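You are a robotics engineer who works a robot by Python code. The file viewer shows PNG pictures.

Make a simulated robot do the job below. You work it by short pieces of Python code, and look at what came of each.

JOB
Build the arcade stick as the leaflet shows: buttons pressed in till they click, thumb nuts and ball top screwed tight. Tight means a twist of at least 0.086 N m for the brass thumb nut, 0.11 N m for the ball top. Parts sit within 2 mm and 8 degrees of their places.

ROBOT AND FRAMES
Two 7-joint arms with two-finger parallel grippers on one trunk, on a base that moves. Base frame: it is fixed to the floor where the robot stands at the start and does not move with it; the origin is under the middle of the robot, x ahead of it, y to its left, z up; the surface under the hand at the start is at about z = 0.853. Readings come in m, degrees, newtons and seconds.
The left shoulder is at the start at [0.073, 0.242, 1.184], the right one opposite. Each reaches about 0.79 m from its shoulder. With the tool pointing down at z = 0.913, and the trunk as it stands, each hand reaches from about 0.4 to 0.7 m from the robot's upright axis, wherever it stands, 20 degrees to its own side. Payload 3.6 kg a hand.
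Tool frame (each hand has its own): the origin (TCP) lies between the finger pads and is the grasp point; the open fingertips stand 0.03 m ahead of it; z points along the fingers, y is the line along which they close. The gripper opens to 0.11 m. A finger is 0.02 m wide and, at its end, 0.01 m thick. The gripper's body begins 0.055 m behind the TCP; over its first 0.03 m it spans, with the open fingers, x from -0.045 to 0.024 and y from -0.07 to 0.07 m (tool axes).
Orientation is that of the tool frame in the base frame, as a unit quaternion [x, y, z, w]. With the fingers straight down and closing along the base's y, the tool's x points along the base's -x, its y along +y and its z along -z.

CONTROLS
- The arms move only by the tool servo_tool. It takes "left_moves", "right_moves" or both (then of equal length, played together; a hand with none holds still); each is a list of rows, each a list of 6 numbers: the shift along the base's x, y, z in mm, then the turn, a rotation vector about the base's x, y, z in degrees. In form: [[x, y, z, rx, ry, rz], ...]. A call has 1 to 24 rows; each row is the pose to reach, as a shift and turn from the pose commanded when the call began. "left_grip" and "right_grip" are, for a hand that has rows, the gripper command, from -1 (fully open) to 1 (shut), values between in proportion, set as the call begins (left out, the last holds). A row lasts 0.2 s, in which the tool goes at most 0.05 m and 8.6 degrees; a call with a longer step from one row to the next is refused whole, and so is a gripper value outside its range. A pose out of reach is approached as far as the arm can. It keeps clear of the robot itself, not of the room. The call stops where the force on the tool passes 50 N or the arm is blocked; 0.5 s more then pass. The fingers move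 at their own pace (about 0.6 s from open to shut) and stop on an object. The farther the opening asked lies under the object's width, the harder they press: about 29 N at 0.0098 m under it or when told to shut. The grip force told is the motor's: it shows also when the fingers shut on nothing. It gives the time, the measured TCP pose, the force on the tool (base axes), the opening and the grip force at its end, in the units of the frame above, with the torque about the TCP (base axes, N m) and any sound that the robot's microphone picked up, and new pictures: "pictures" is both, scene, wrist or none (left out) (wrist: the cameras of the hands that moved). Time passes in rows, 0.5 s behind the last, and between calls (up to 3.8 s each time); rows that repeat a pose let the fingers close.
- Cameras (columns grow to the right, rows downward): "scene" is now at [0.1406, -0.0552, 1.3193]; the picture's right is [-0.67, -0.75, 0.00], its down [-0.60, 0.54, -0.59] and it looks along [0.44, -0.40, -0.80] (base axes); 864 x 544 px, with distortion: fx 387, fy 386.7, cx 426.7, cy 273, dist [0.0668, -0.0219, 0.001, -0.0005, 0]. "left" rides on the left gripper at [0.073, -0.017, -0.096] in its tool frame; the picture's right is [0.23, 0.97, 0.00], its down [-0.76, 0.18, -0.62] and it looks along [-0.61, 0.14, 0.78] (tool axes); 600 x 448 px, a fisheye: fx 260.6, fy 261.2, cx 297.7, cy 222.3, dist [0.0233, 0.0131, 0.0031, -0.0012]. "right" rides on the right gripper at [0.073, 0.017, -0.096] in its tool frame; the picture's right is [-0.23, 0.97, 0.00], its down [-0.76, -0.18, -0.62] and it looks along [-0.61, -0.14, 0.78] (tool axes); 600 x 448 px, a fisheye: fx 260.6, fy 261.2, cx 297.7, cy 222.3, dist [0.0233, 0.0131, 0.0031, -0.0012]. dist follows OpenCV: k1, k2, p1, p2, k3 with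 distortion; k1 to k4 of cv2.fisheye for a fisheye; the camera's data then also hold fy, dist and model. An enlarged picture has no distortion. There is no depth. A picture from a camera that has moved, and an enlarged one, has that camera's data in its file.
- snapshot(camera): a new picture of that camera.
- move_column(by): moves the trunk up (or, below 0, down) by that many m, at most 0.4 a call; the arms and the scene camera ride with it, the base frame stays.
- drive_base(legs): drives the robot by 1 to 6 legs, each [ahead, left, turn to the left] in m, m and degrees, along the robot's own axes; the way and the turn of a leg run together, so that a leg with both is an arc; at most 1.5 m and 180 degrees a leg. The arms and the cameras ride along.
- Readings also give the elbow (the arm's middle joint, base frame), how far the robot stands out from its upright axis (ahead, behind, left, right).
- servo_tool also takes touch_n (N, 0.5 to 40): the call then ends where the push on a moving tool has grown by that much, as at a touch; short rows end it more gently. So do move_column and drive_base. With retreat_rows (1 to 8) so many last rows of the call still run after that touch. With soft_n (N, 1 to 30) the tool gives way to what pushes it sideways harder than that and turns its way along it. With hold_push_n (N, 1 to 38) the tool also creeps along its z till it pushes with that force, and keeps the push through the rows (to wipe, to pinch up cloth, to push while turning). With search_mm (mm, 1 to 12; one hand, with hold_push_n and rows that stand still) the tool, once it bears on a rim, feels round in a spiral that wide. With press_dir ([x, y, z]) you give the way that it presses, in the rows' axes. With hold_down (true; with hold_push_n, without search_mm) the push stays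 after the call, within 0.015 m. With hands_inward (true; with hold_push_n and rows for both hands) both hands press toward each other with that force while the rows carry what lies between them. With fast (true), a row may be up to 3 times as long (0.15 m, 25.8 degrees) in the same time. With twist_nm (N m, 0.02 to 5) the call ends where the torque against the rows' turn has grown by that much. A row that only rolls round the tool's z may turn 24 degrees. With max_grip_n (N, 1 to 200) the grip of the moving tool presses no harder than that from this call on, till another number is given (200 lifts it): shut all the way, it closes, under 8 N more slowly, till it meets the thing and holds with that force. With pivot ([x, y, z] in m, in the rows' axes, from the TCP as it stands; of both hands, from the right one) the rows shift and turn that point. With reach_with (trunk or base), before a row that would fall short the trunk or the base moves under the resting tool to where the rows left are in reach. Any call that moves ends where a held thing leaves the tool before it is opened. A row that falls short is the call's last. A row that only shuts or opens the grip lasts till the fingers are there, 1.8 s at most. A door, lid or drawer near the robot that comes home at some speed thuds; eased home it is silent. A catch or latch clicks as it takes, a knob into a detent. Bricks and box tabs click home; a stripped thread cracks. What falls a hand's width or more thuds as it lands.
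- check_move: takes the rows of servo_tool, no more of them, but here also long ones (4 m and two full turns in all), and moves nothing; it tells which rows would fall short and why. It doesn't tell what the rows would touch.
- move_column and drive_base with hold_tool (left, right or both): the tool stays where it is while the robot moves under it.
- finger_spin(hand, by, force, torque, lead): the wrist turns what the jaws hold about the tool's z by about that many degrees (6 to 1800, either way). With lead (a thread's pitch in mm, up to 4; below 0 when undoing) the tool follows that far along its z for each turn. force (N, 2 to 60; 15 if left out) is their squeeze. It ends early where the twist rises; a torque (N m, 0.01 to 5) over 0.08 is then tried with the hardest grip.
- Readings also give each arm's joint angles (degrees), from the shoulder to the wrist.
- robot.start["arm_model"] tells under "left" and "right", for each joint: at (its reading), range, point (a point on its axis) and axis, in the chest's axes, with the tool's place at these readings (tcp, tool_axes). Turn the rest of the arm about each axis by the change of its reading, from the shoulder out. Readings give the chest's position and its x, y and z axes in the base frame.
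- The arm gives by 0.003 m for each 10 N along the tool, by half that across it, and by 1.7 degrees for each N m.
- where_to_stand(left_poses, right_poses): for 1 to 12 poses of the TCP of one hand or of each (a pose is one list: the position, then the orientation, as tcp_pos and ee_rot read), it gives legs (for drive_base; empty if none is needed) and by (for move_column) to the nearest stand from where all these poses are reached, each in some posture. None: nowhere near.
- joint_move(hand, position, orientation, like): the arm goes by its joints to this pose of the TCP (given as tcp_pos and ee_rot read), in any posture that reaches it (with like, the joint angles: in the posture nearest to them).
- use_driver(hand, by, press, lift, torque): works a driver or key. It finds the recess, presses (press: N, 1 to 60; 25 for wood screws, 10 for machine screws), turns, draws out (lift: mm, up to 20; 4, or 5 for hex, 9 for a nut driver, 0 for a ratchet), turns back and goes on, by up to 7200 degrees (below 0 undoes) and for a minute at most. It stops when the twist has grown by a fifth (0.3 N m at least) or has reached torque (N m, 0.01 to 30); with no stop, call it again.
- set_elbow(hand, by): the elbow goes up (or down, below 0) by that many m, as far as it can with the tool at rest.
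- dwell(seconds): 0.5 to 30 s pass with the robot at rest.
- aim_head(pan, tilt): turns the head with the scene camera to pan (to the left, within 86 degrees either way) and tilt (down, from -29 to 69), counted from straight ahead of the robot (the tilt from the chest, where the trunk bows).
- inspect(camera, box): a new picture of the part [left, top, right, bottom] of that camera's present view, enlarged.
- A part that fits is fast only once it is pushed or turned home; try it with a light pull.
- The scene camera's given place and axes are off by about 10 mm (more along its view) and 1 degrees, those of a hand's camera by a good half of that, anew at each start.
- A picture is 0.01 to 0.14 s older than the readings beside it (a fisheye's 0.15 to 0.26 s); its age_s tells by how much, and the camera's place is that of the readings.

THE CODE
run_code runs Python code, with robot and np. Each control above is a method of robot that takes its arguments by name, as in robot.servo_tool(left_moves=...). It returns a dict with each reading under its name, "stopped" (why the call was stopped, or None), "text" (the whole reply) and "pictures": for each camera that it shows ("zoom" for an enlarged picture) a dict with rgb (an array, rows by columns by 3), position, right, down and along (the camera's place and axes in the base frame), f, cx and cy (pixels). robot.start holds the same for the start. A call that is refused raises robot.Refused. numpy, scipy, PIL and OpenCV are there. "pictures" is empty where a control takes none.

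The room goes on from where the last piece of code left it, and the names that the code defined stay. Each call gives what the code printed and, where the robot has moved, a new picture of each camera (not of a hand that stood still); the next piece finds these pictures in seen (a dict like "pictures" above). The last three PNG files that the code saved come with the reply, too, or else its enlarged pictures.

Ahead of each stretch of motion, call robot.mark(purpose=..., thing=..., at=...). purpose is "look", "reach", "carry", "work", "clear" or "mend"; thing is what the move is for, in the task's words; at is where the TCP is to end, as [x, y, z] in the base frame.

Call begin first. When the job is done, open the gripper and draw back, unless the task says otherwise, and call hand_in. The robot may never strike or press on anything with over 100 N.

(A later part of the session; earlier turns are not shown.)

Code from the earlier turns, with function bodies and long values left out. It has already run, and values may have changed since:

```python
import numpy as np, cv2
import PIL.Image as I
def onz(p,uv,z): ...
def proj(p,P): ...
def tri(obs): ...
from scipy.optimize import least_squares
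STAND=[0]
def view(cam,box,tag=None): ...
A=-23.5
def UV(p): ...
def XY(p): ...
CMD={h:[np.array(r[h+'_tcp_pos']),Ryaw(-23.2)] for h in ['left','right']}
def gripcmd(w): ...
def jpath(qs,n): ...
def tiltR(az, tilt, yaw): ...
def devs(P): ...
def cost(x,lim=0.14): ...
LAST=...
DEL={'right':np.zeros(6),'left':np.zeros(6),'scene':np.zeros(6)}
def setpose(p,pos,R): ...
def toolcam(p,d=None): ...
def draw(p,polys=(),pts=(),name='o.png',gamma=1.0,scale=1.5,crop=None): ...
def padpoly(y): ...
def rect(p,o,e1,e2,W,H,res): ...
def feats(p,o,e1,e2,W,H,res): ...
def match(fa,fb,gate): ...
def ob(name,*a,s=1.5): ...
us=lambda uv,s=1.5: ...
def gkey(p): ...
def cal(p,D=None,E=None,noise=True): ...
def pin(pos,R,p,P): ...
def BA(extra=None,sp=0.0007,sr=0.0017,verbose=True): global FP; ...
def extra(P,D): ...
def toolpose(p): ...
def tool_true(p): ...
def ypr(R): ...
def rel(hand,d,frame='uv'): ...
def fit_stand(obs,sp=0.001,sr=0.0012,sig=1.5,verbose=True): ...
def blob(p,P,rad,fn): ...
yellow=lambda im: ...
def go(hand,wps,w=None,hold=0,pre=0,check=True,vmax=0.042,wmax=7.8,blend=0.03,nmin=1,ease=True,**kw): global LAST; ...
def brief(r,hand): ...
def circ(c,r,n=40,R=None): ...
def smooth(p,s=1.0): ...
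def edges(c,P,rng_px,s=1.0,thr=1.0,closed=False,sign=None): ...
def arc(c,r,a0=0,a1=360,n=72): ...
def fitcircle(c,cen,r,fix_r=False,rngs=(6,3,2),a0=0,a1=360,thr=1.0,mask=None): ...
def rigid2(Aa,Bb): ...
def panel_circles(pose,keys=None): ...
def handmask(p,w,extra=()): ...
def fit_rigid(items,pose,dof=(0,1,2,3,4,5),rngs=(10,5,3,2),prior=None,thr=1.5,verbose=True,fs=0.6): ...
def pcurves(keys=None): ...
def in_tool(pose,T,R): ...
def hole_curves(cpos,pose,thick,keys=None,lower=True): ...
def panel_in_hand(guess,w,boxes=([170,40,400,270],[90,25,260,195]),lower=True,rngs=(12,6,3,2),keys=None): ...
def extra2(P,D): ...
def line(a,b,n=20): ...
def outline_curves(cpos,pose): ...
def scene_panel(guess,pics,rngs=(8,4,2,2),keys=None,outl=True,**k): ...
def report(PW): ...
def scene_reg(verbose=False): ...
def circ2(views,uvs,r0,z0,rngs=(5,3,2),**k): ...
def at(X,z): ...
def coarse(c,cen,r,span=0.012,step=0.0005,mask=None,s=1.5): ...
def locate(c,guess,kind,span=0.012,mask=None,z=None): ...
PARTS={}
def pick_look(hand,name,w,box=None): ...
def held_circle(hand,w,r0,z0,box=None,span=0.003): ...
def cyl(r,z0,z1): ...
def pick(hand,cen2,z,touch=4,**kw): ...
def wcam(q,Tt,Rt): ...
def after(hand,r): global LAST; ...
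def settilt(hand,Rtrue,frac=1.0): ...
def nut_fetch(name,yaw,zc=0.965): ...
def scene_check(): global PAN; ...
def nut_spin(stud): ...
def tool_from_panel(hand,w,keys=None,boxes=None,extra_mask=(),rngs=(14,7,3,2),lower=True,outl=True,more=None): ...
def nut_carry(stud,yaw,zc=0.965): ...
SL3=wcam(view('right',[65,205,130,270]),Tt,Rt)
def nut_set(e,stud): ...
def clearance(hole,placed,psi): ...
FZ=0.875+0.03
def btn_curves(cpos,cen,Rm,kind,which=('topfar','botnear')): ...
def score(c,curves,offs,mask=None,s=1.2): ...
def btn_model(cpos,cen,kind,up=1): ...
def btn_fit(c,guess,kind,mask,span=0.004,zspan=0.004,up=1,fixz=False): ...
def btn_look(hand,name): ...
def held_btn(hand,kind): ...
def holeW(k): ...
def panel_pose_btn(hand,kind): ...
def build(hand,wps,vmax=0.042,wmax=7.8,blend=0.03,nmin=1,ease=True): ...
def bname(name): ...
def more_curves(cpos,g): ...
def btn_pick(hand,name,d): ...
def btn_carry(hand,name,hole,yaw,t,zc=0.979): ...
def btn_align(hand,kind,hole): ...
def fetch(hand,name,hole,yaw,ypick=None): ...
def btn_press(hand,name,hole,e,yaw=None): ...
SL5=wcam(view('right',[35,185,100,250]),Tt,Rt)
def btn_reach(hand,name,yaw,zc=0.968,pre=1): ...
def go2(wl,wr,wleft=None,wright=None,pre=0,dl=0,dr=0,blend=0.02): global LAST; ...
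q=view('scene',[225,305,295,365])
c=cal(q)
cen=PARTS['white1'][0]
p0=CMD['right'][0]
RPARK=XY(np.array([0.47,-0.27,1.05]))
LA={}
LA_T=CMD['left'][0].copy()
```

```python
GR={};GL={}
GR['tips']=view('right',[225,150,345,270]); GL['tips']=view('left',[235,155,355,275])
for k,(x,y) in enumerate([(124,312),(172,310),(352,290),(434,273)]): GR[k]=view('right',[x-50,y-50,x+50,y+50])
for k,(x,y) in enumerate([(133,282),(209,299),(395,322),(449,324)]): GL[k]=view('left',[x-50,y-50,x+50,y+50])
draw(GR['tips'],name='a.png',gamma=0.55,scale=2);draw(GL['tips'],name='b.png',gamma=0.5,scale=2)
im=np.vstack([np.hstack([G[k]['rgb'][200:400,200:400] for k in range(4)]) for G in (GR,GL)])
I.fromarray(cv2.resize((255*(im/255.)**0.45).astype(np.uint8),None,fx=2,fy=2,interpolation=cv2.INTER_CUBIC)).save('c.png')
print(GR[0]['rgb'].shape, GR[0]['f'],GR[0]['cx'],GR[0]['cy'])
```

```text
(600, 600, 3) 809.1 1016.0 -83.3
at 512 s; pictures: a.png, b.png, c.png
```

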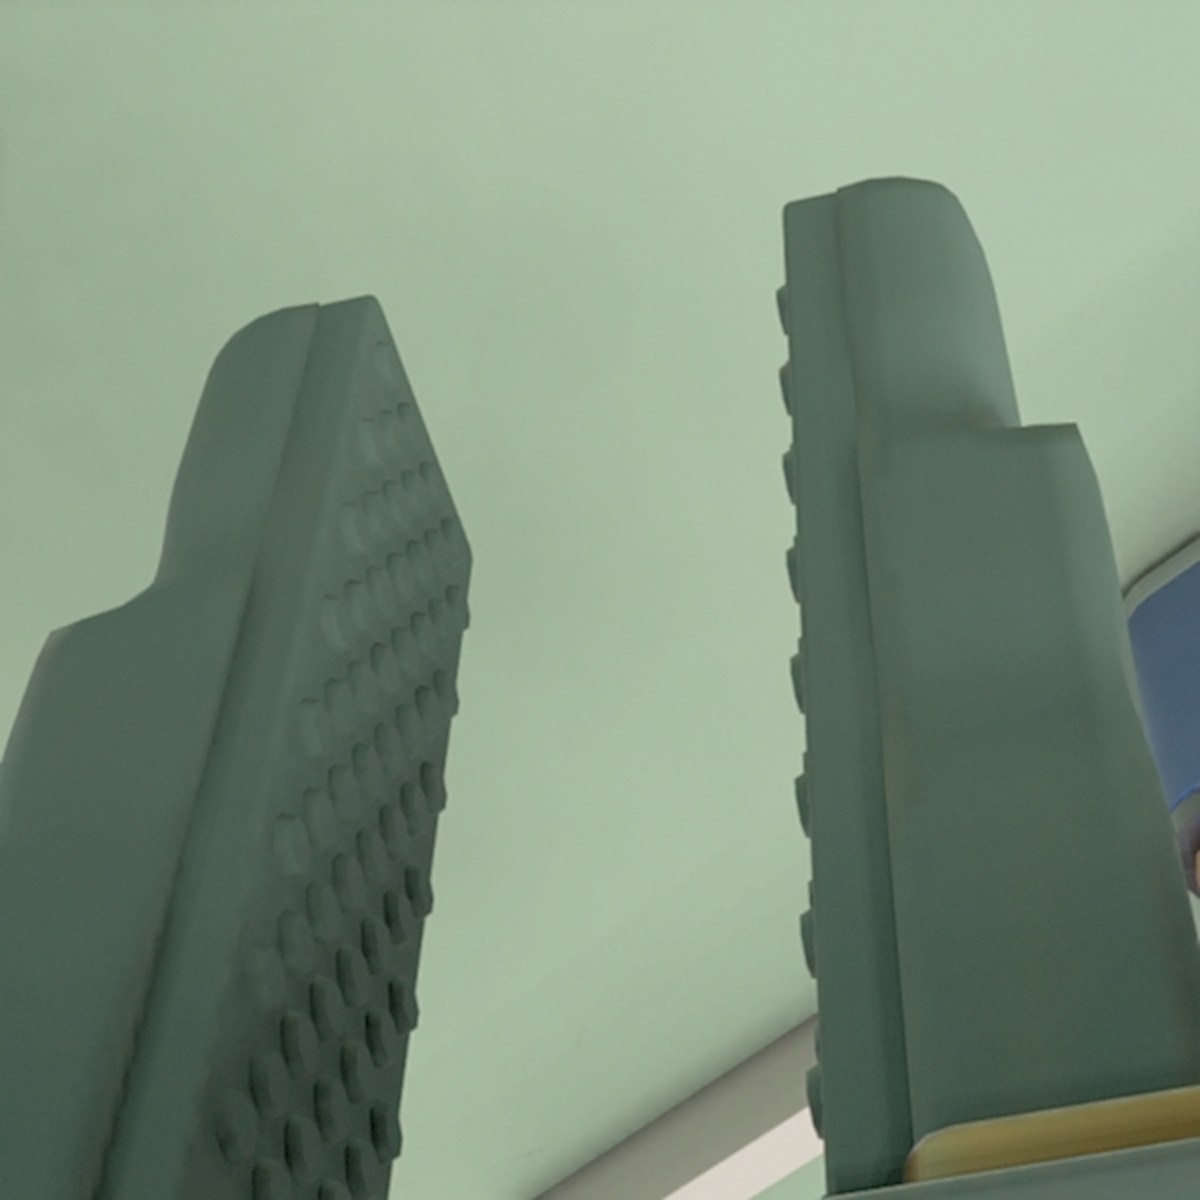

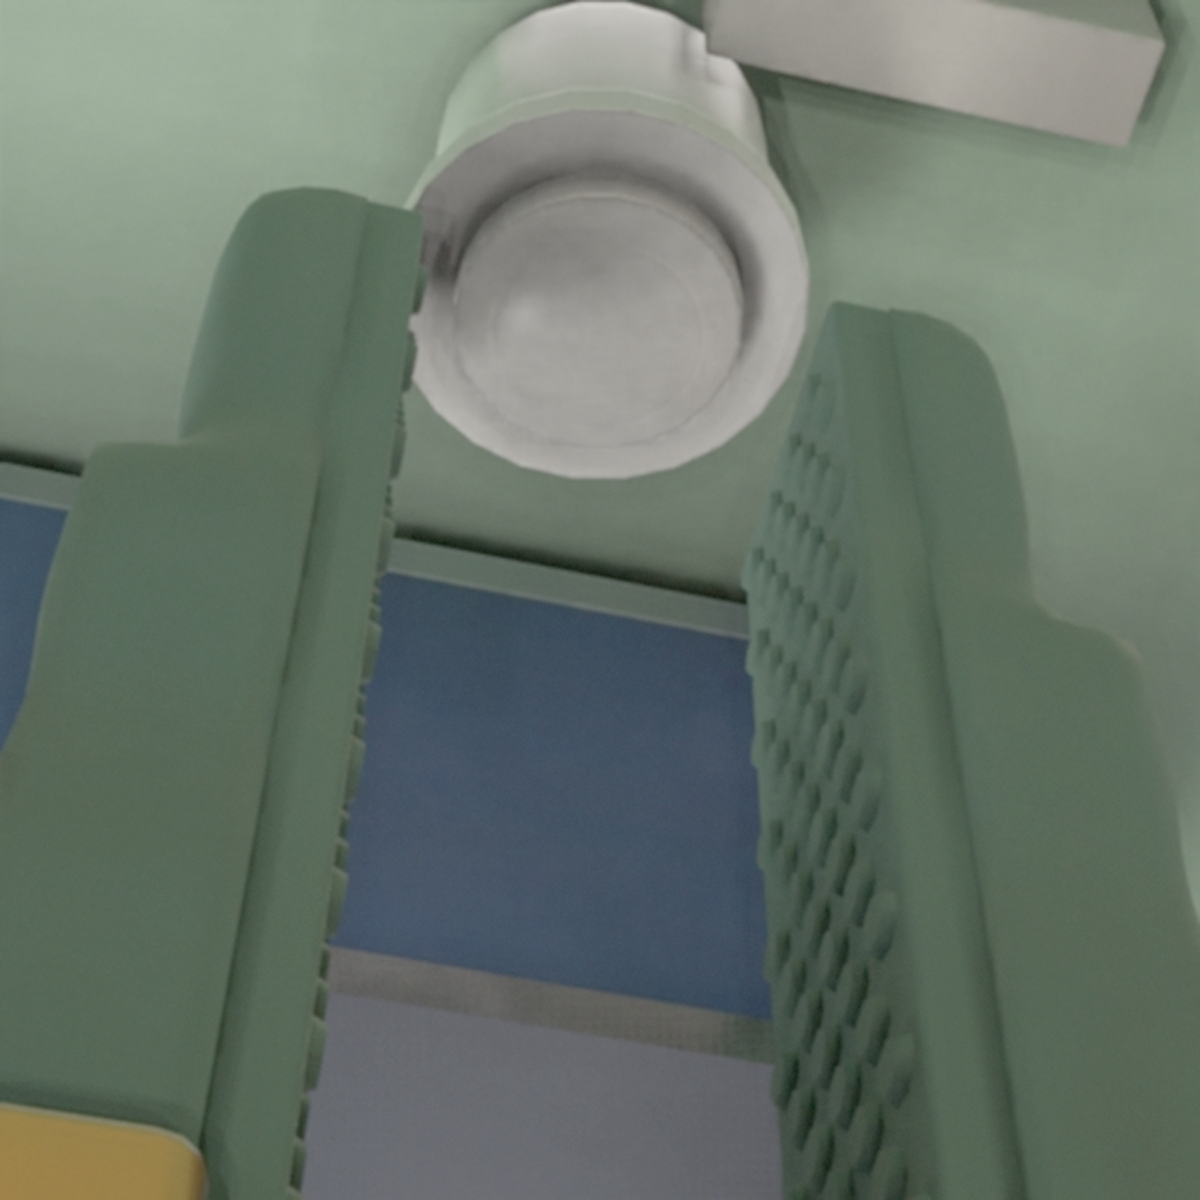

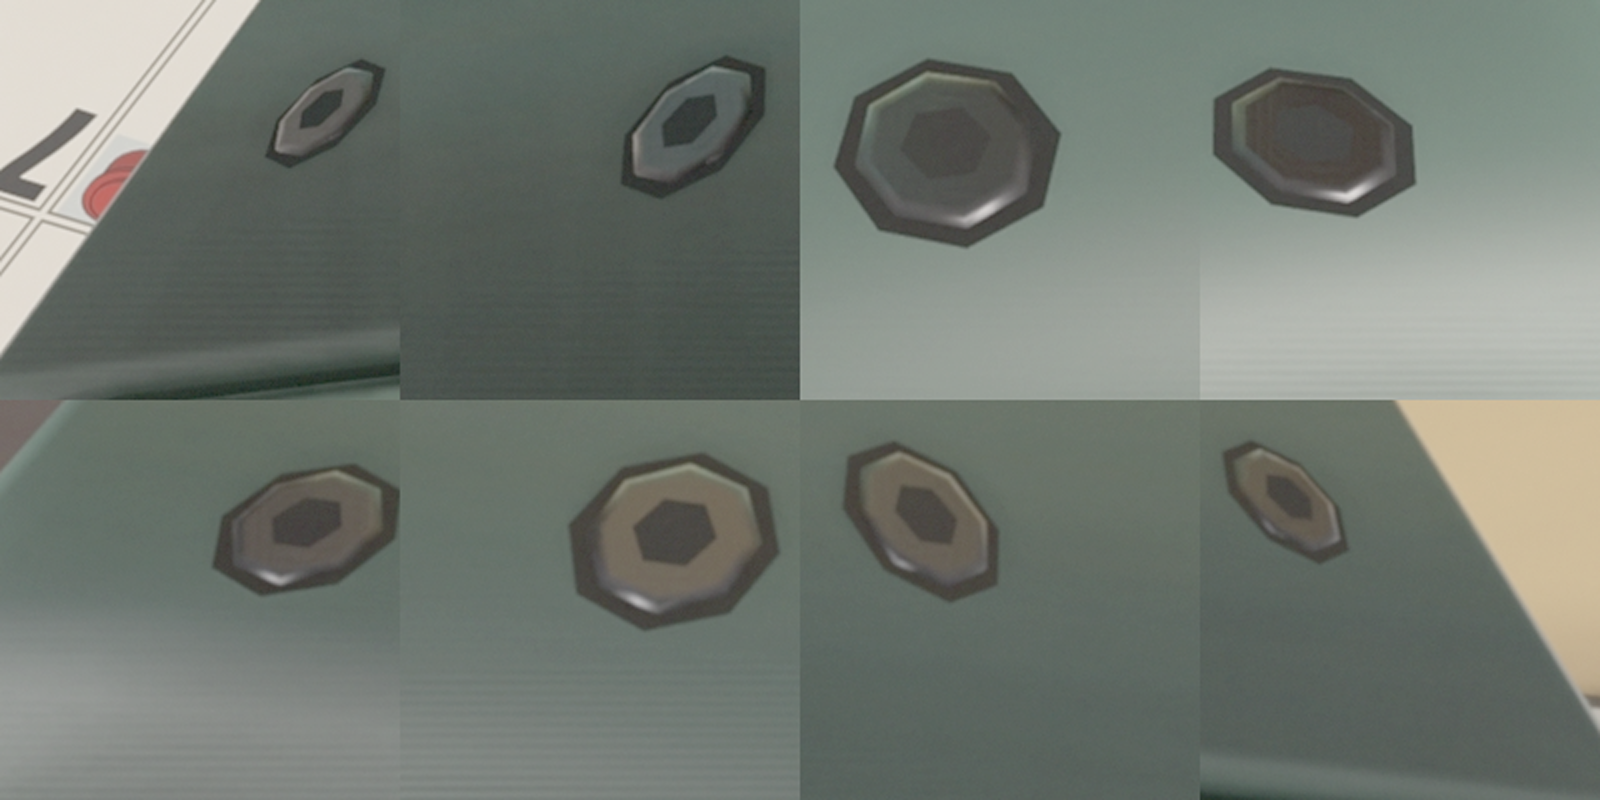

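```python
sc_=lambda x,y:us((x,y),2)+200
ft=lambda x,y:us((x,y),2)
# feature: (right -y, right +y, left -y, left +y)
FE=[[(GR[0],sc_(321,108)),(GR[3],sc_(112,132)),(GL[0],sc_(306,122)),(GL[3],sc_(89,97))],
    [(GR[1],sc_(289,121)),(GR[2],sc_(145,143)),(GL[1],sc_(274,132)),(GL[2],sc_(126,115))],
    [(GR['tips'],ft(372,296)),(GR['tips'],ft(786,204)),(GL['tips'],ft(421,212)),(GL['tips'],ft(833,302))],
    [(GR['tips'],ft(319,303)),(GR['tips'],ft(838,188)),(GL['tips'],ft(367,198)),(GL['tips'],ft(890,310))],
    [(GR['tips'],ft(51,631)),(GR['tips'],ft(1076,424)),(GL['tips'],ft(95,445)),None],
    [(GR['tips'],ft(471,556)),None,None,(GL['tips'],ft(743,578))]]
X0=np.array([[.017,.05,-.06],[.017,.03,-.06],[.01,.0112,.03],[.01,.014,.03],[.01,.025,.01],[-.01,.0112,.03]])
def resid(x,pl=(0.003,0.01),pr=(0.0002,0.0006)):
    dl=x[:6];dr=x[6:12];X=x[12:].reshape(-1,3);out=[]
    for f,P in zip(FE,X):
        for j,o in enumerate(f):
            if o is None: continue
            c=toolcam(o[0],dr if j<2 else dl); out.append((proj(c,P*[1,-1 if j%2==0 else 1,1])-o[1]).ravel()/0.8)
    out.append((dl-DEL['left'])/np.r_[[pl[0]]*3,[pl[1]]*3]); out.append((dr-DEL['right'])/np.r_[[pr[0]]*3,[pr[1]]*3])
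    return np.concatenate(out)
o=least_squares(resid,np.r_[DEL['left'],DEL['right'],X0.ravel()],x_scale=1e-3)
print(np.round(o.fun,1)); print('left',o.x[:6]*1000,DEL['left']*1000,'\nright',o.x[6:12]*1000,DEL['right']*1000); print(o.x[12:].reshape(-1,3)*1000)
cov=np.linalg.inv(o.jac.T@o.jac); print(np.sqrt(np.diag(cov))[:12]*1000)
DLNEW=o.x[:6].copy()
```

```text
[ 0.5  1.3  0.2 -0.5  0.6 -0.6  0.4  0.4  0.2  0.7 -0.2 -0.9 -0.2  0.1 -0.   0.4  1.3 -1.5 -0.8 -0.8 -1.   1.8  1.5  0.4  0.2 -0.8 -0.6 -0.7 -0.8  1.1  0.
  0.3  0.2  1.2 -0.3 -0.8 -0.  -0.4 -0.8  3.8 -0.8 -3.8  0.4  0.  -0.2 -0.1 -0.8  0.1  0.   0.   0.  -0.4 -0.5 -2.1]
left [ 2.5272 -2.2373 -5.8274  6.2205 -3.1673 -3.2998] [ 1.219  -2.264  -5.1803  6.8096  4.9146 -4.0757] 
right [ 6.4807 -0.2287 -5.7442 -5.8486  1.2828  8.9876] [ 6.477  -0.229  -5.7473 -5.6115  1.597  10.2574]
[[ 23.9459  45.7643 -64.1649]
 [ 23.9434  25.1196 -64.1789]
 [  9.4835  12.4057  30.1608]
 [  9.9792  15.5697  29.6841]
 [ 10.1089  25.9238   0.2926]
 [ -4.1028  10.0082  20.6841]]
[0.1735 0.2179 0.2084 0.9965 1.1945 0.8717 0.1998 0.1995 0.1996 0.5941 0.5865 0.45  ]
at 512 s; pictures: none, as the robot has not moved
```

```python
FE=FE[:5];X0=X0[:5]
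o=least_squares(resid,np.r_[DEL['left'],DEL['right'],X0.ravel()],x_scale=1e-3)
print(np.round(o.fun,1)); print('left',o.x[:6]*1000,DEL['left']*1000,'\nright',o.x[6:12]*1000,DEL['right']*1000); print(o.x[12:].reshape(-1,3)*1000)
DELL_OLD=DEL['left'].copy(); DEL['left']=o.x[:6].copy()
d,sc=btn_look('left','white1')
c=wcam(LA['btn'],LA_T,tool_true(LA['btn'])[1])
for z in (0.875,0.8762):
    t,s_,cv_=btn_fit(c,at(cen,z),'small',handmask(LA['btn'],0.0226),span=0.004,fixz=True); print(z,np.round(UV(t-LA_T)*1000,2))
```

```text
[ 0.3  1.3  0.2 -0.5  0.5 -0.4  0.2  0.1  0.1  0.8 -0.2 -0.9 -0.1  0.3 -0.1  0.1  1.2 -0.8 -0.9 -0.1 -1.1  1.2  1.4 -0.3  0.1 -0.1 -0.7  0.  -0.9  0.4 -0.
 -0.4  0.3  1.6 -0.4 -0.4 -0.1 -1.1  0.4 -0.  -0.2 -0.2 -0.8  0.1  0.   0.   0.  -0.4 -0.5 -2. ]
left [ 2.5179 -2.3353 -5.8111  4.7318 -3.0601 -3.3449] [ 1.219  -2.264  -5.1803  6.8096  4.9146 -4.0757] 
right [ 6.4807 -0.2283 -5.7442 -5.8312  1.3025  9.0453] [ 6.477  -0.229  -5.7473 -5.6115  1.597  10.2574]
[[ 23.961   45.7601 -64.1743]
 [ 23.9483  25.122  -64.182 ]
 [  9.4809  12.3956  30.0358]
 [  9.9768  15.5569  29.5594]
 [ 10.1027  25.9107   0.2544]]
white1 rel. to aim uvz mm [  0.39  -1.27 -43.37] score 2.15 yaw -113.50 tilt(uv) [-0.    0.11]
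0.875 [  0.53  -2.6  -46.  ]
0.8762 [  0.53  -2.19 -44.8 ]
at 512 s; pictures: a.png
```

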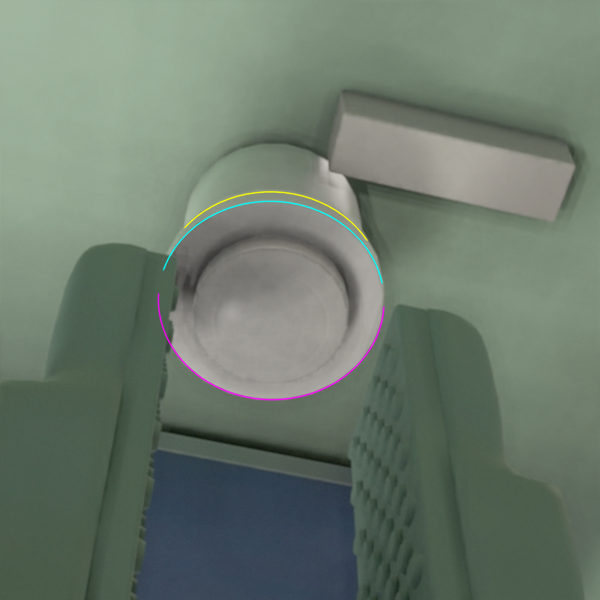

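```python
d=XY(np.array([0.00045,-0.0018,-0.045]))
t=btn_pick('left','white1',d)
assert np.hypot(*t[:2])<0.002
e=btn_carry('left','white1','w1',A-90,t)
```

```text
t 513.0 | tcp uv [0.4742 0.1451 0.9061] cmd [0.4752 0.1446 0.9061] F [0.4, -0.3, 1.1] M [-0.01, 0.0, -0.01] open 0.0226 gf 0.1 q [77.9, 37.3, -82.1, 109.9, 109.3, -111.1, 17.1]
     ["stopped in row 4 (left hand): the force on the tool changed by as much as was asked; the commanded pose now lies on the row's line, as far along as the tool got"]
t 513.6 | tcp uv [0.4739 0.1451 0.9064] cmd [0.4752 0.1446 0.9061] F [-0.7, 1.1, 2.3] M [0.01, 0.04, -0.01] open 0.017 gf 28.8 q [77.9, 37.3, -82.1, 110.0, 109.4, -111.1, 17.2]
    None ['left_mean force: [0.15, -0.33, 1.42]', 'right_mean force: [0.18, -0.11, -0.14]']
held button: by size [-0.21  0.01 30.49] at tips [-0.04 -0.02 30.2 ] score 2.19
t 515.4 | tcp uv [0.4946 0.0618 0.9606] cmd [0.4948 0.0615 0.9615] F [-1.0, 0.0, -0.8] M [0.0, -0.02, -0.01] open 0.017 gf 29.3 q [88.6, 22.4, -84.7, 100.2, 119.0, -114.1, 24.3]
  fit n 377 med px 0.51
tool [0.4954 0.0628 0.9617] yaw -113.49 tilt(uv) [-0.16  0.44] | off cmd mm [0.57 1.26 0.22] | given yaw -113.59 tilt(uv) [0.04 0.15]
held button: by size [ 0.61 -0.17 29.33] at tips [ 0.08 -0.07 30.2 ] score 2.3
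hole - button bottom uvz mm [-0.21 -1.79 -3.52]
at 515 s; pictures: scene, left, b.png, c.png
```

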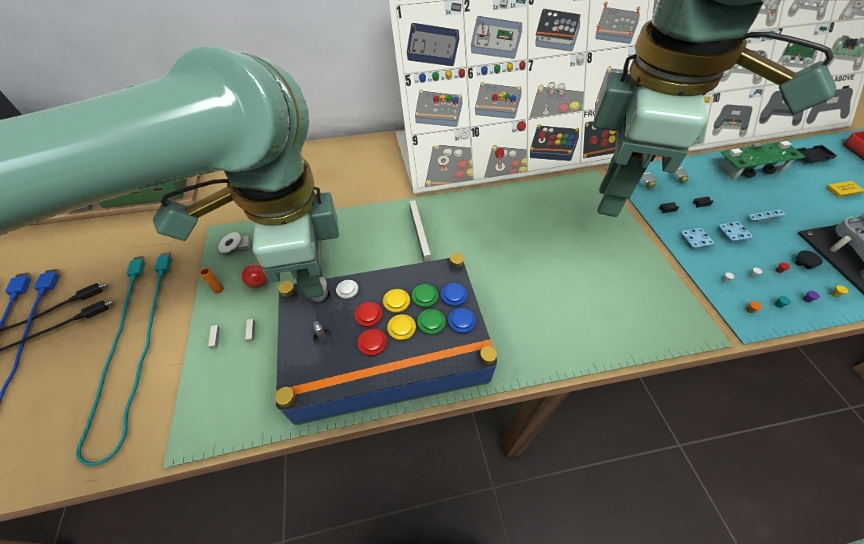

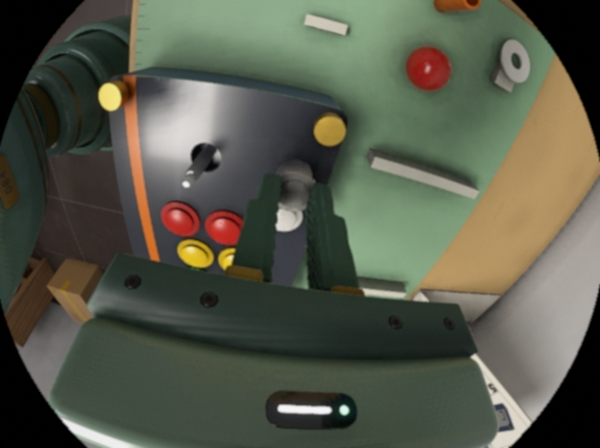

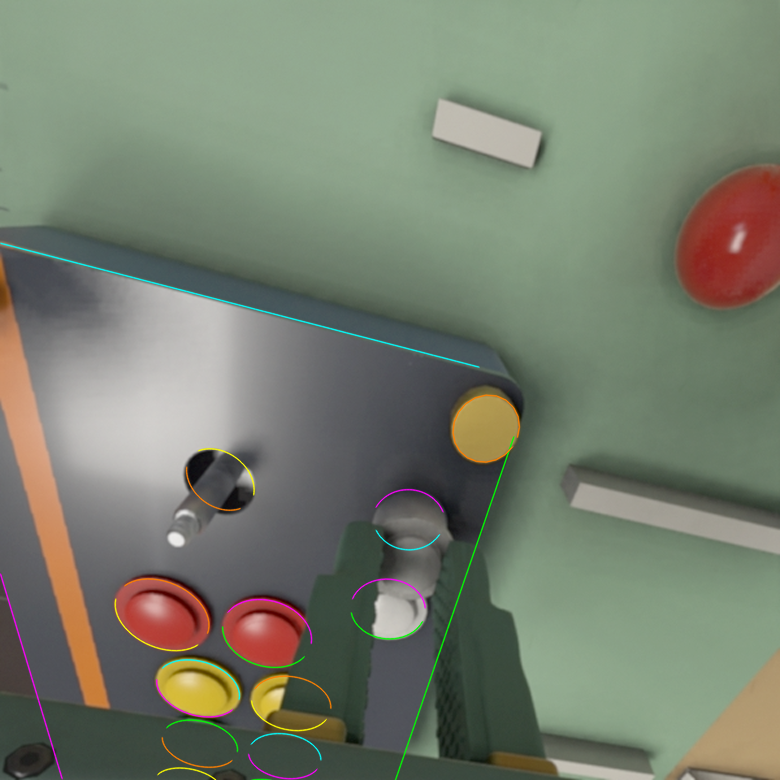

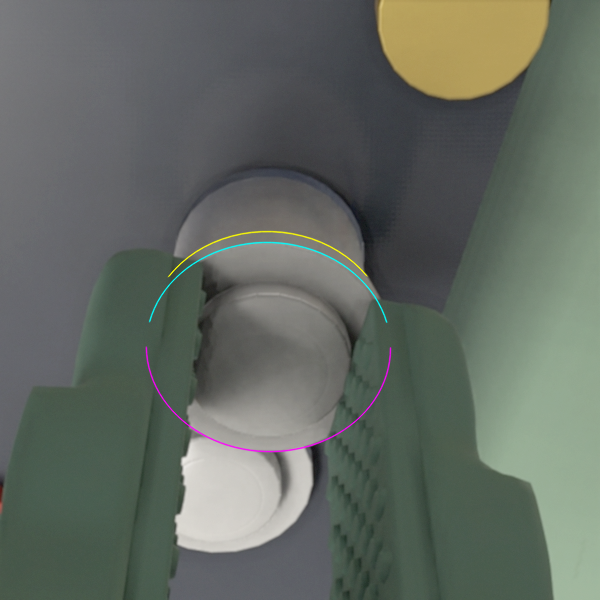

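```python
Tt,Rt,pt,qs=panel_pose_btn('left','small')
LB={k:wcam(view('left',b),Tt,Rt) for k,b in dict(sh=[150,118,250,218],ba=[380,20,480,120],wa=[462,15,562,115],sl=[410,0,510,100]).items()}
scene_reg()
q=cal(view('scene',[290,265,350,315]))
t30=np.array([0.00008,-0.00007,0.0302])
bot=Tt+Rt@np.array([t30[0],t30[1],0.0305+0.0222]); fl=Tt+Rt@np.array([t30[0],t30[1],0.0303])
draw(q,[circ(bot,0.0118),circ(fl,0.0136),circ(holeW('w1'),0.012)],name='a.png',gamma=0.7,scale=1.5)
draw(LB['sh'],name='c.png',gamma=0.6,scale=1.6)
```

```text
fit n 371 med px 0.43
tool [0.495  0.0628 0.9615] yaw -113.33 tilt(uv) [-0.09  0.33] | off cmd mm [0.19 1.26 0.01] | given yaw -113.59 tilt(uv) [0.04 0.15]
  scene reg n 34 [-0.02  0.   -0.33] [-0.001  0.014  0.024]
at 515 s; pictures: b.png, a.png, c.png
```

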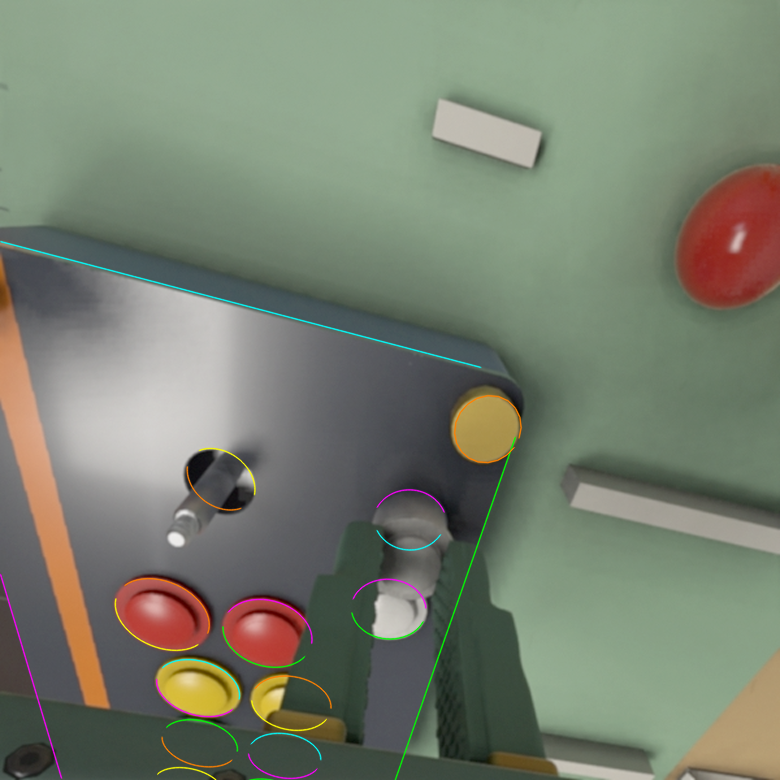

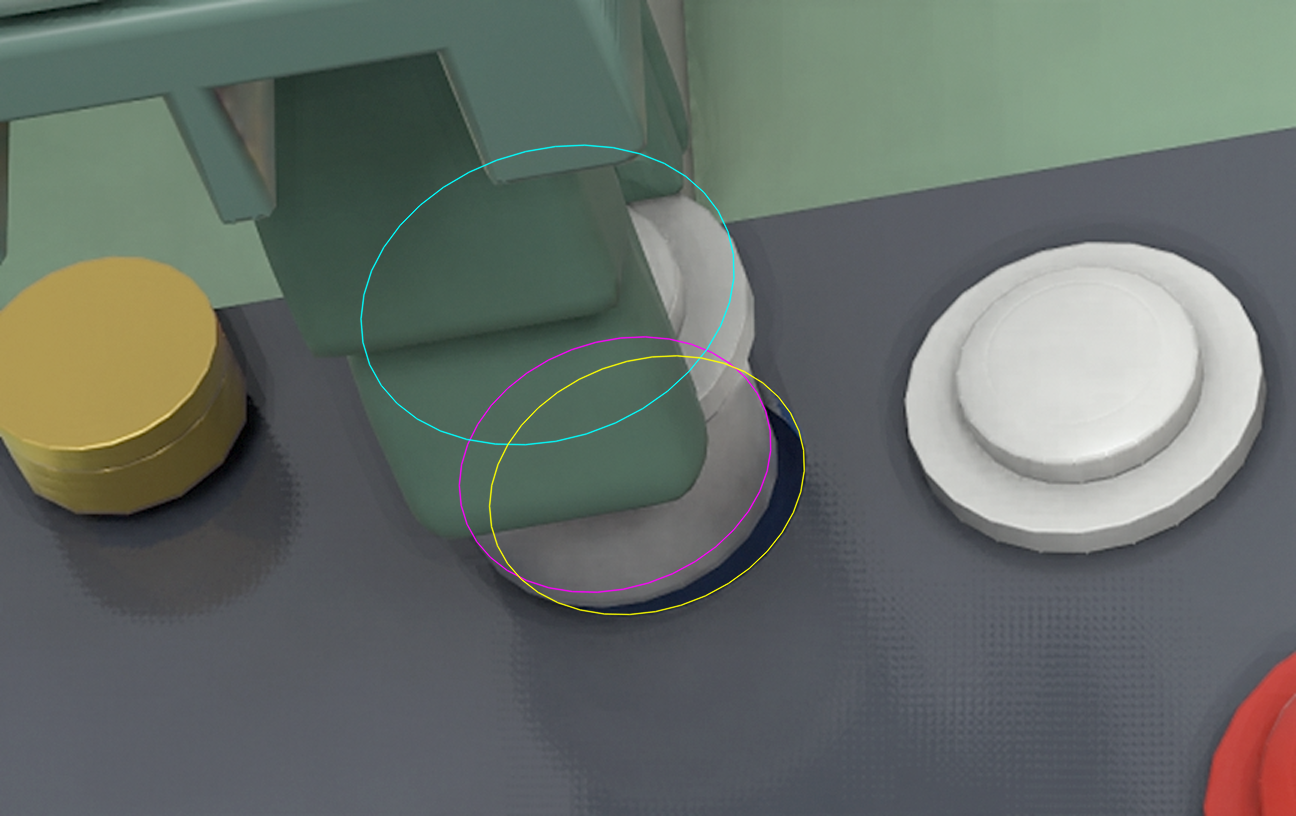

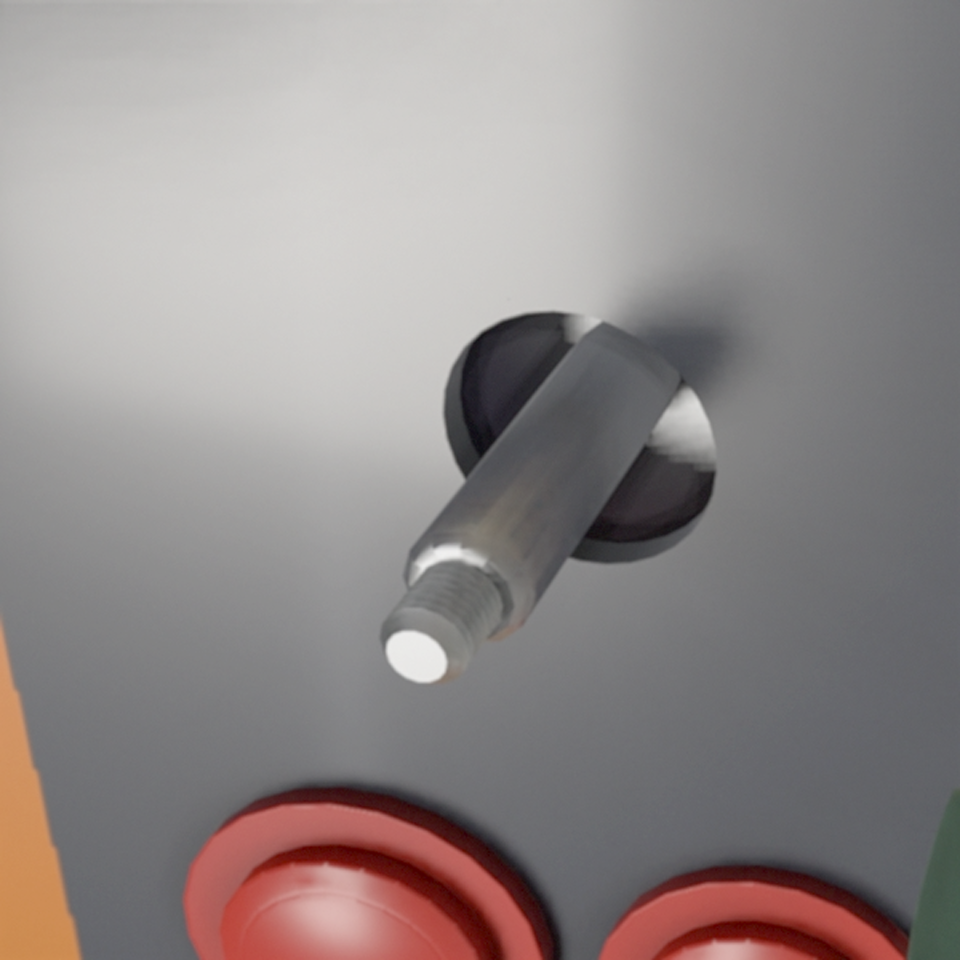

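```python
e=XY(np.array([-0.0001,-0.0015,-0.0025]))
fz=btn_press('left','white1','w1',e)
```

```text
t 518.3 | tcp uv [0.4951 0.0624 0.9413] cmd [0.4947 0.0602 0.9413] F [-0.4, 0.9, 2.2] M [0.03, -0.01, 0.02] open 0.017 gf 29.0 q [84.9, 22.0, -84.0, 99.4, 115.0, -113.6, 23.4]
     ['heard: snap', "stopped in row 11 (left hand): the force on the tool changed by as much as was asked; the commanded pose now lies on the row's line, as far along as the tool got"]
  fit n 270 med px 0.34
tool [0.4949 0.0616 0.9396] yaw -113.50 tilt(uv) [0.52 0.33] | off cmd mm [ 0.19  1.4  -1.68] | given yaw -113.66 tilt(uv) [0.24 0.1 ]
snap True TCP above panel mm 34.14 (seated 33.5)
t 518.9 | tcp uv [0.4952 0.0623 0.9413] cmd [0.4947 0.0602 0.9438] F [0.2, -1.0, -7.2] M [-0.08, -0.1, 0.02] open 0.017 gf 29.0 q [85.1, 22.0, -84.1, 99.2, 115.5, -113.7, 23.4]
    None ['left_mean force: [0.2, -0.79, -6.45]', 'right_mean force: [0.03, 0.22, -0.28]']
pull -6.45
at 519 s; pictures: scene, left, b.png
```

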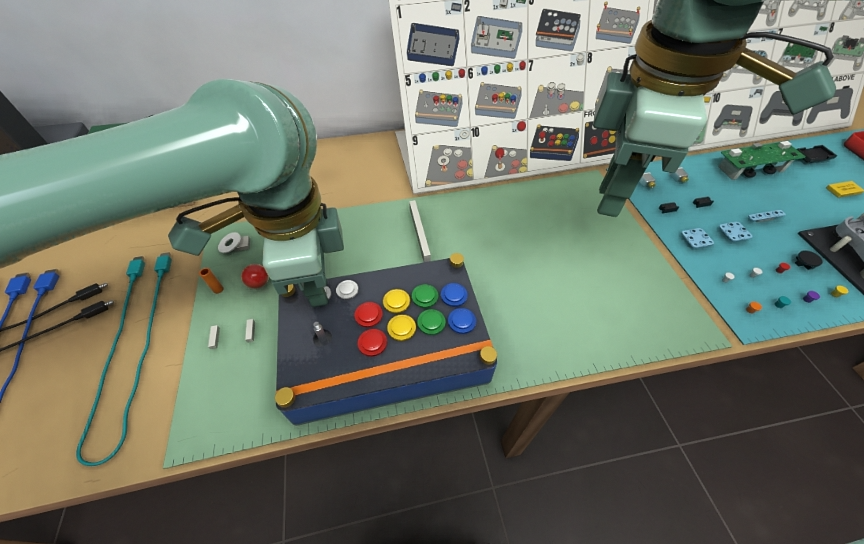

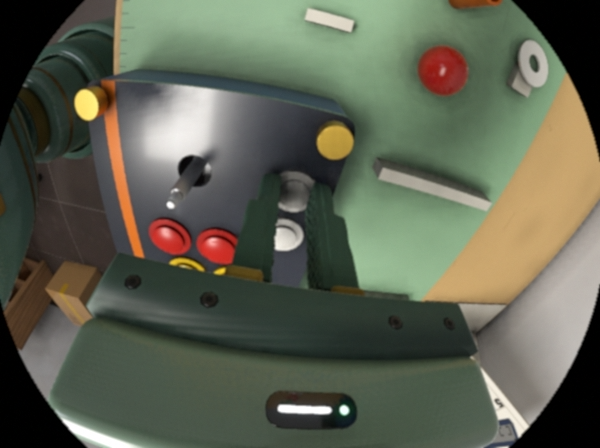

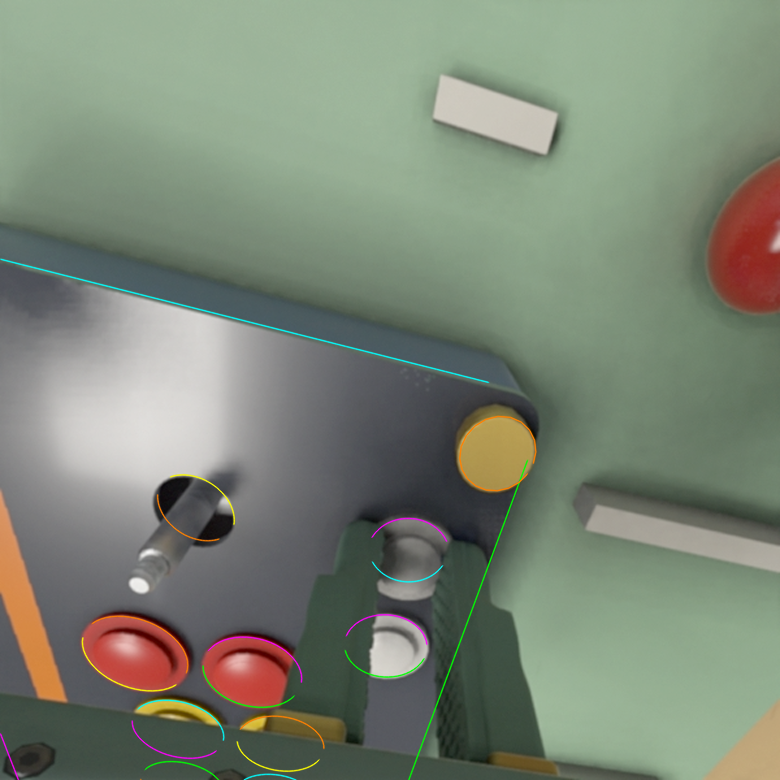

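```python
scene_reg()
SC={k:cal(view('scene',b)) for k,b in dict(sl=[180,255,260,305],wa=[200,220,280,270],ba=[215,250,295,300],sh=[280,305,360,355]).items()}
Tt,Rt,pt,qs=panel_pose_btn('left','small')
LC={k:wcam(view('left',b),Tt,Rt) for k,b in dict(sh=[140,135,240,235],ba=[393,22,493,122],wa=[480,15,580,115]).items()}
draw(SC['sl'],name='a.png',gamma=0.8,scale=1.5);draw(SC['wa'],name='b.png',gamma=1.3,scale=1.5);draw(LC['wa'],name='c.png',gamma=1.0,scale=1.5)
```

```text
scene reg n 34 [-0.03 -0.01 -0.29] [-0.001  0.013  0.027]
  fit n 161 med px 0.47
tool [0.4947 0.0624 0.9421] yaw -113.93 tilt(uv) [ 0.03 -0.26] | off cmd mm [-0.09  2.25 -1.72] | given yaw -113.60 tilt(uv) [-0.01  0.24]
at 519 s; pictures: a.png, b.png, c.png
```

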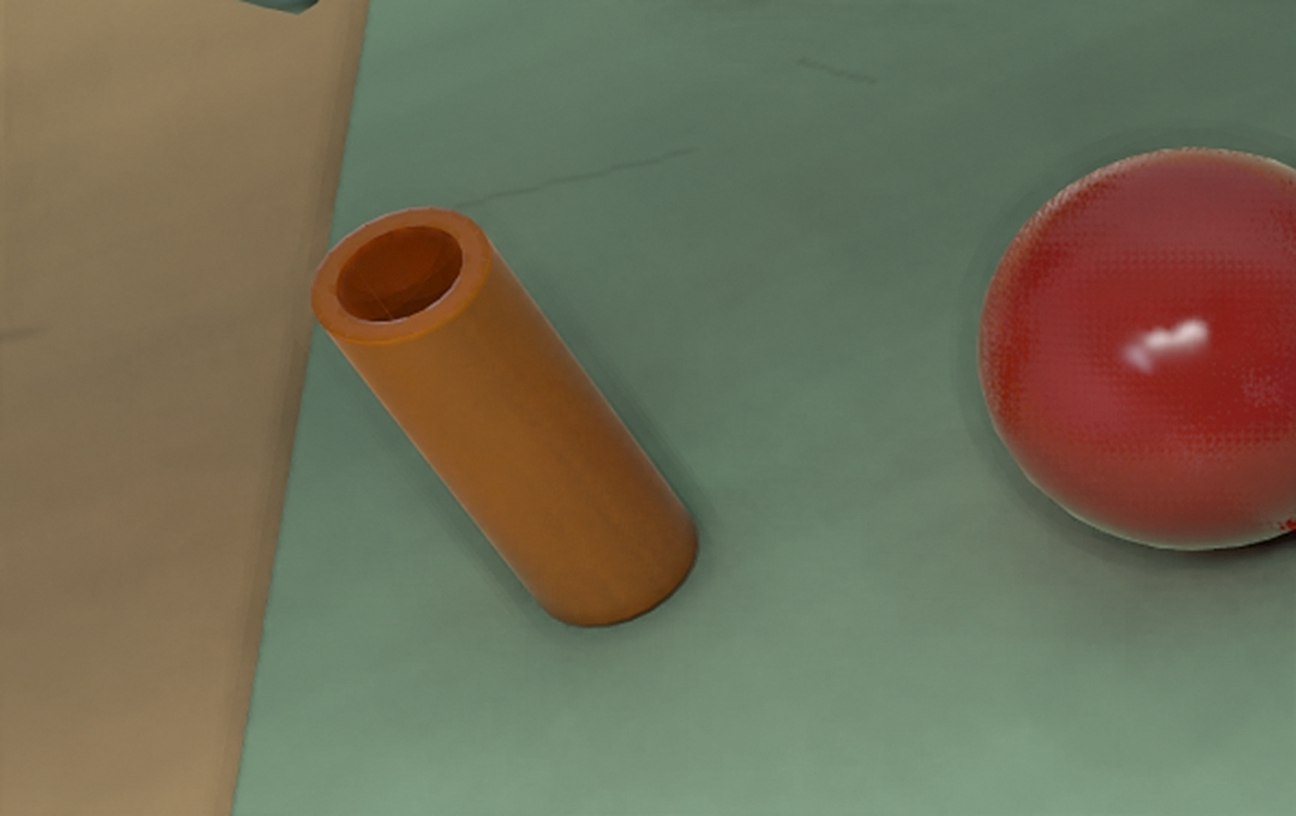

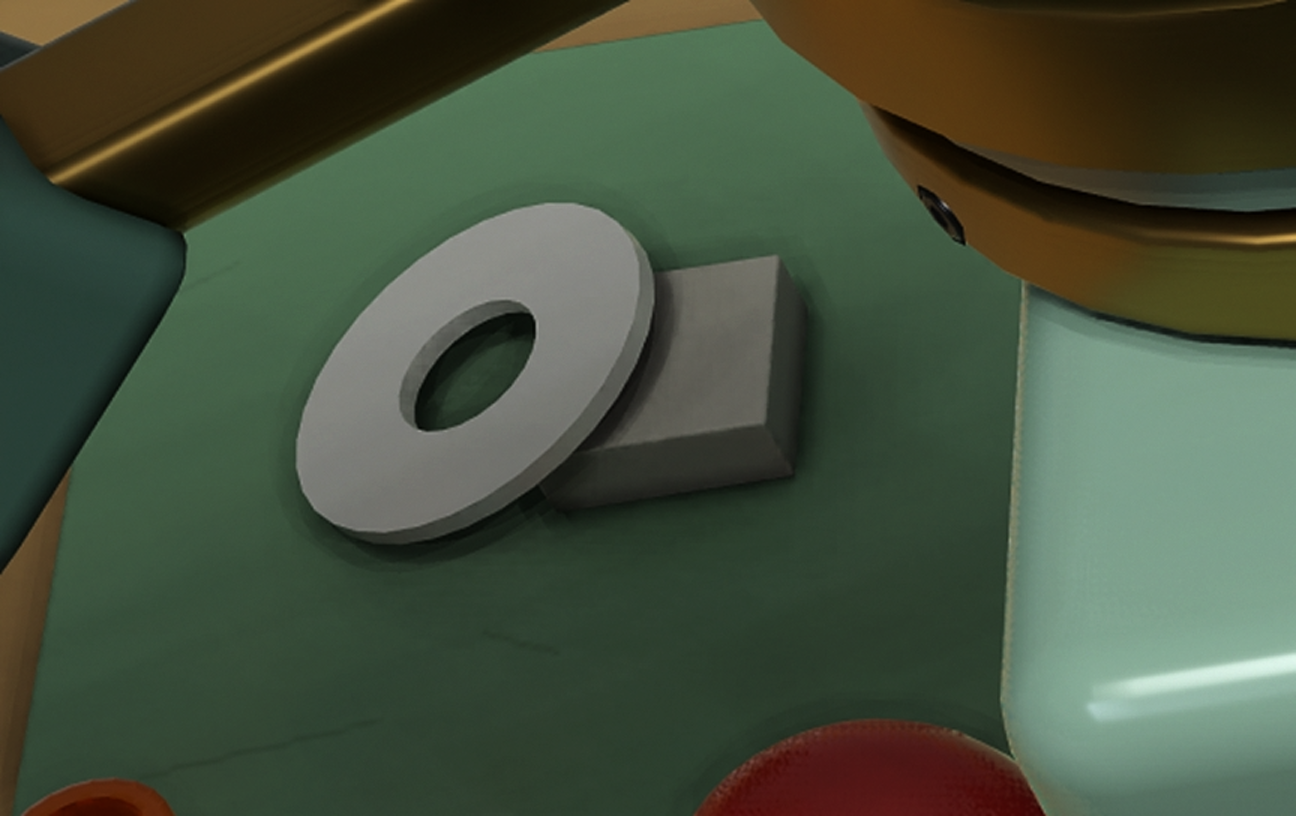

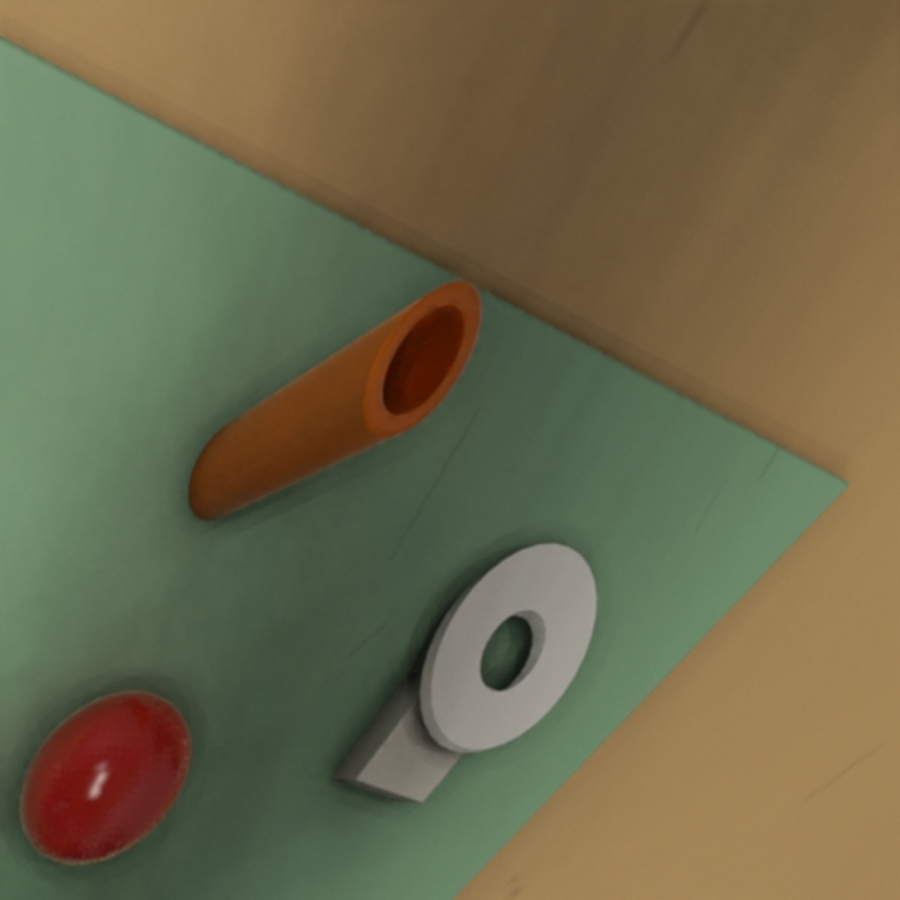

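```python
LA_Tt=LA_T+XY(np.array([0.0002,0.0016,-0.001]))
LAW={k:wcam(q,LA_Tt,tool_true(q)[1]) for k,q in LA.items()}
Xs=tri([(SC['sl'],us((400,274))),(LAW['sl'],us((470,616),1.6))]); print('top',UV(Xs))
b=onz(SC['sl'],us((615,560)),0.8525); print('foot',UV(b))
for nm,c in (('SC',SC['sl']),('LA',LAW['sl']),('SL3',SL3),('SL5',SL5),('LC',LC['wa'])):
    try:
        c0,s0=coarse(c,Xs,0.0052,span=0.003,step=0.0002)
        f1=fitcircle(c,c0,0.0052,rngs=(4,3,2)); f2=fitcircle(c,f1[0],0.0075,rngs=(4,3,2))
        print(nm,UV(f1[0]),round(f1[1]*2000,2),round(f1[2],2),UV(f2[0]),round(f2[1]*2000,2),round(f2[2],2),'cam',UV(c['position']))
    except Exception as ex: print(nm,ex)
draw(SC['sl'],[circ(Xs,0.0052),circ(Xs,0.0075),circ(at(Xs,0.8525),0.0075)],name='a.png',gamma=0.7)
draw(LAW['sl'],[circ(Xs,0.0052),circ(Xs,0.0075),circ(at(Xs,0.8525),0.0075)],name='b.png',gamma=0.7)
draw(SL5,[circ(Xs,0.0052),circ(Xs,0.0075),circ(at(Xs,0.8525),0.0075)],name='c.png',gamma=0.7)
```

```text
top [0.5745 0.2113 0.8936]
foot [0.5729 0.2108 0.8525]
SC [0.5733 0.211  0.8936] 9.86 0.01 [0.5729 0.2108 0.8936] 14.13 0.03 cam [ 0.2013 -0.0159  1.3116]
LA [0.5759 0.211  0.8936] 9.84 0.02 [0.5754 0.2111 0.8936] 14.24 0.03 cam [0.4591 0.2267 1.0192]
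SL3 [0.5738 0.2114 0.8936] 9.78 0.02 [0.5733 0.211  0.8936] 14.25 0.07 cam [0.3724 0.0216 1.0481]
SL5 [0.5734 0.2112 0.8936] 9.76 0.03 [0.5733 0.2112 0.8936] 14.15 0.07 cam [ 0.4604 -0.0592  1.0394]
LC [0.5753 0.2113 0.8936] 9.8 0.02 [0.5751 0.211  0.8936] 14.1 0.04 cam [0.4794 0.1419 1.0408]
at 519 s; pictures: a.png, b.png, c.png
```

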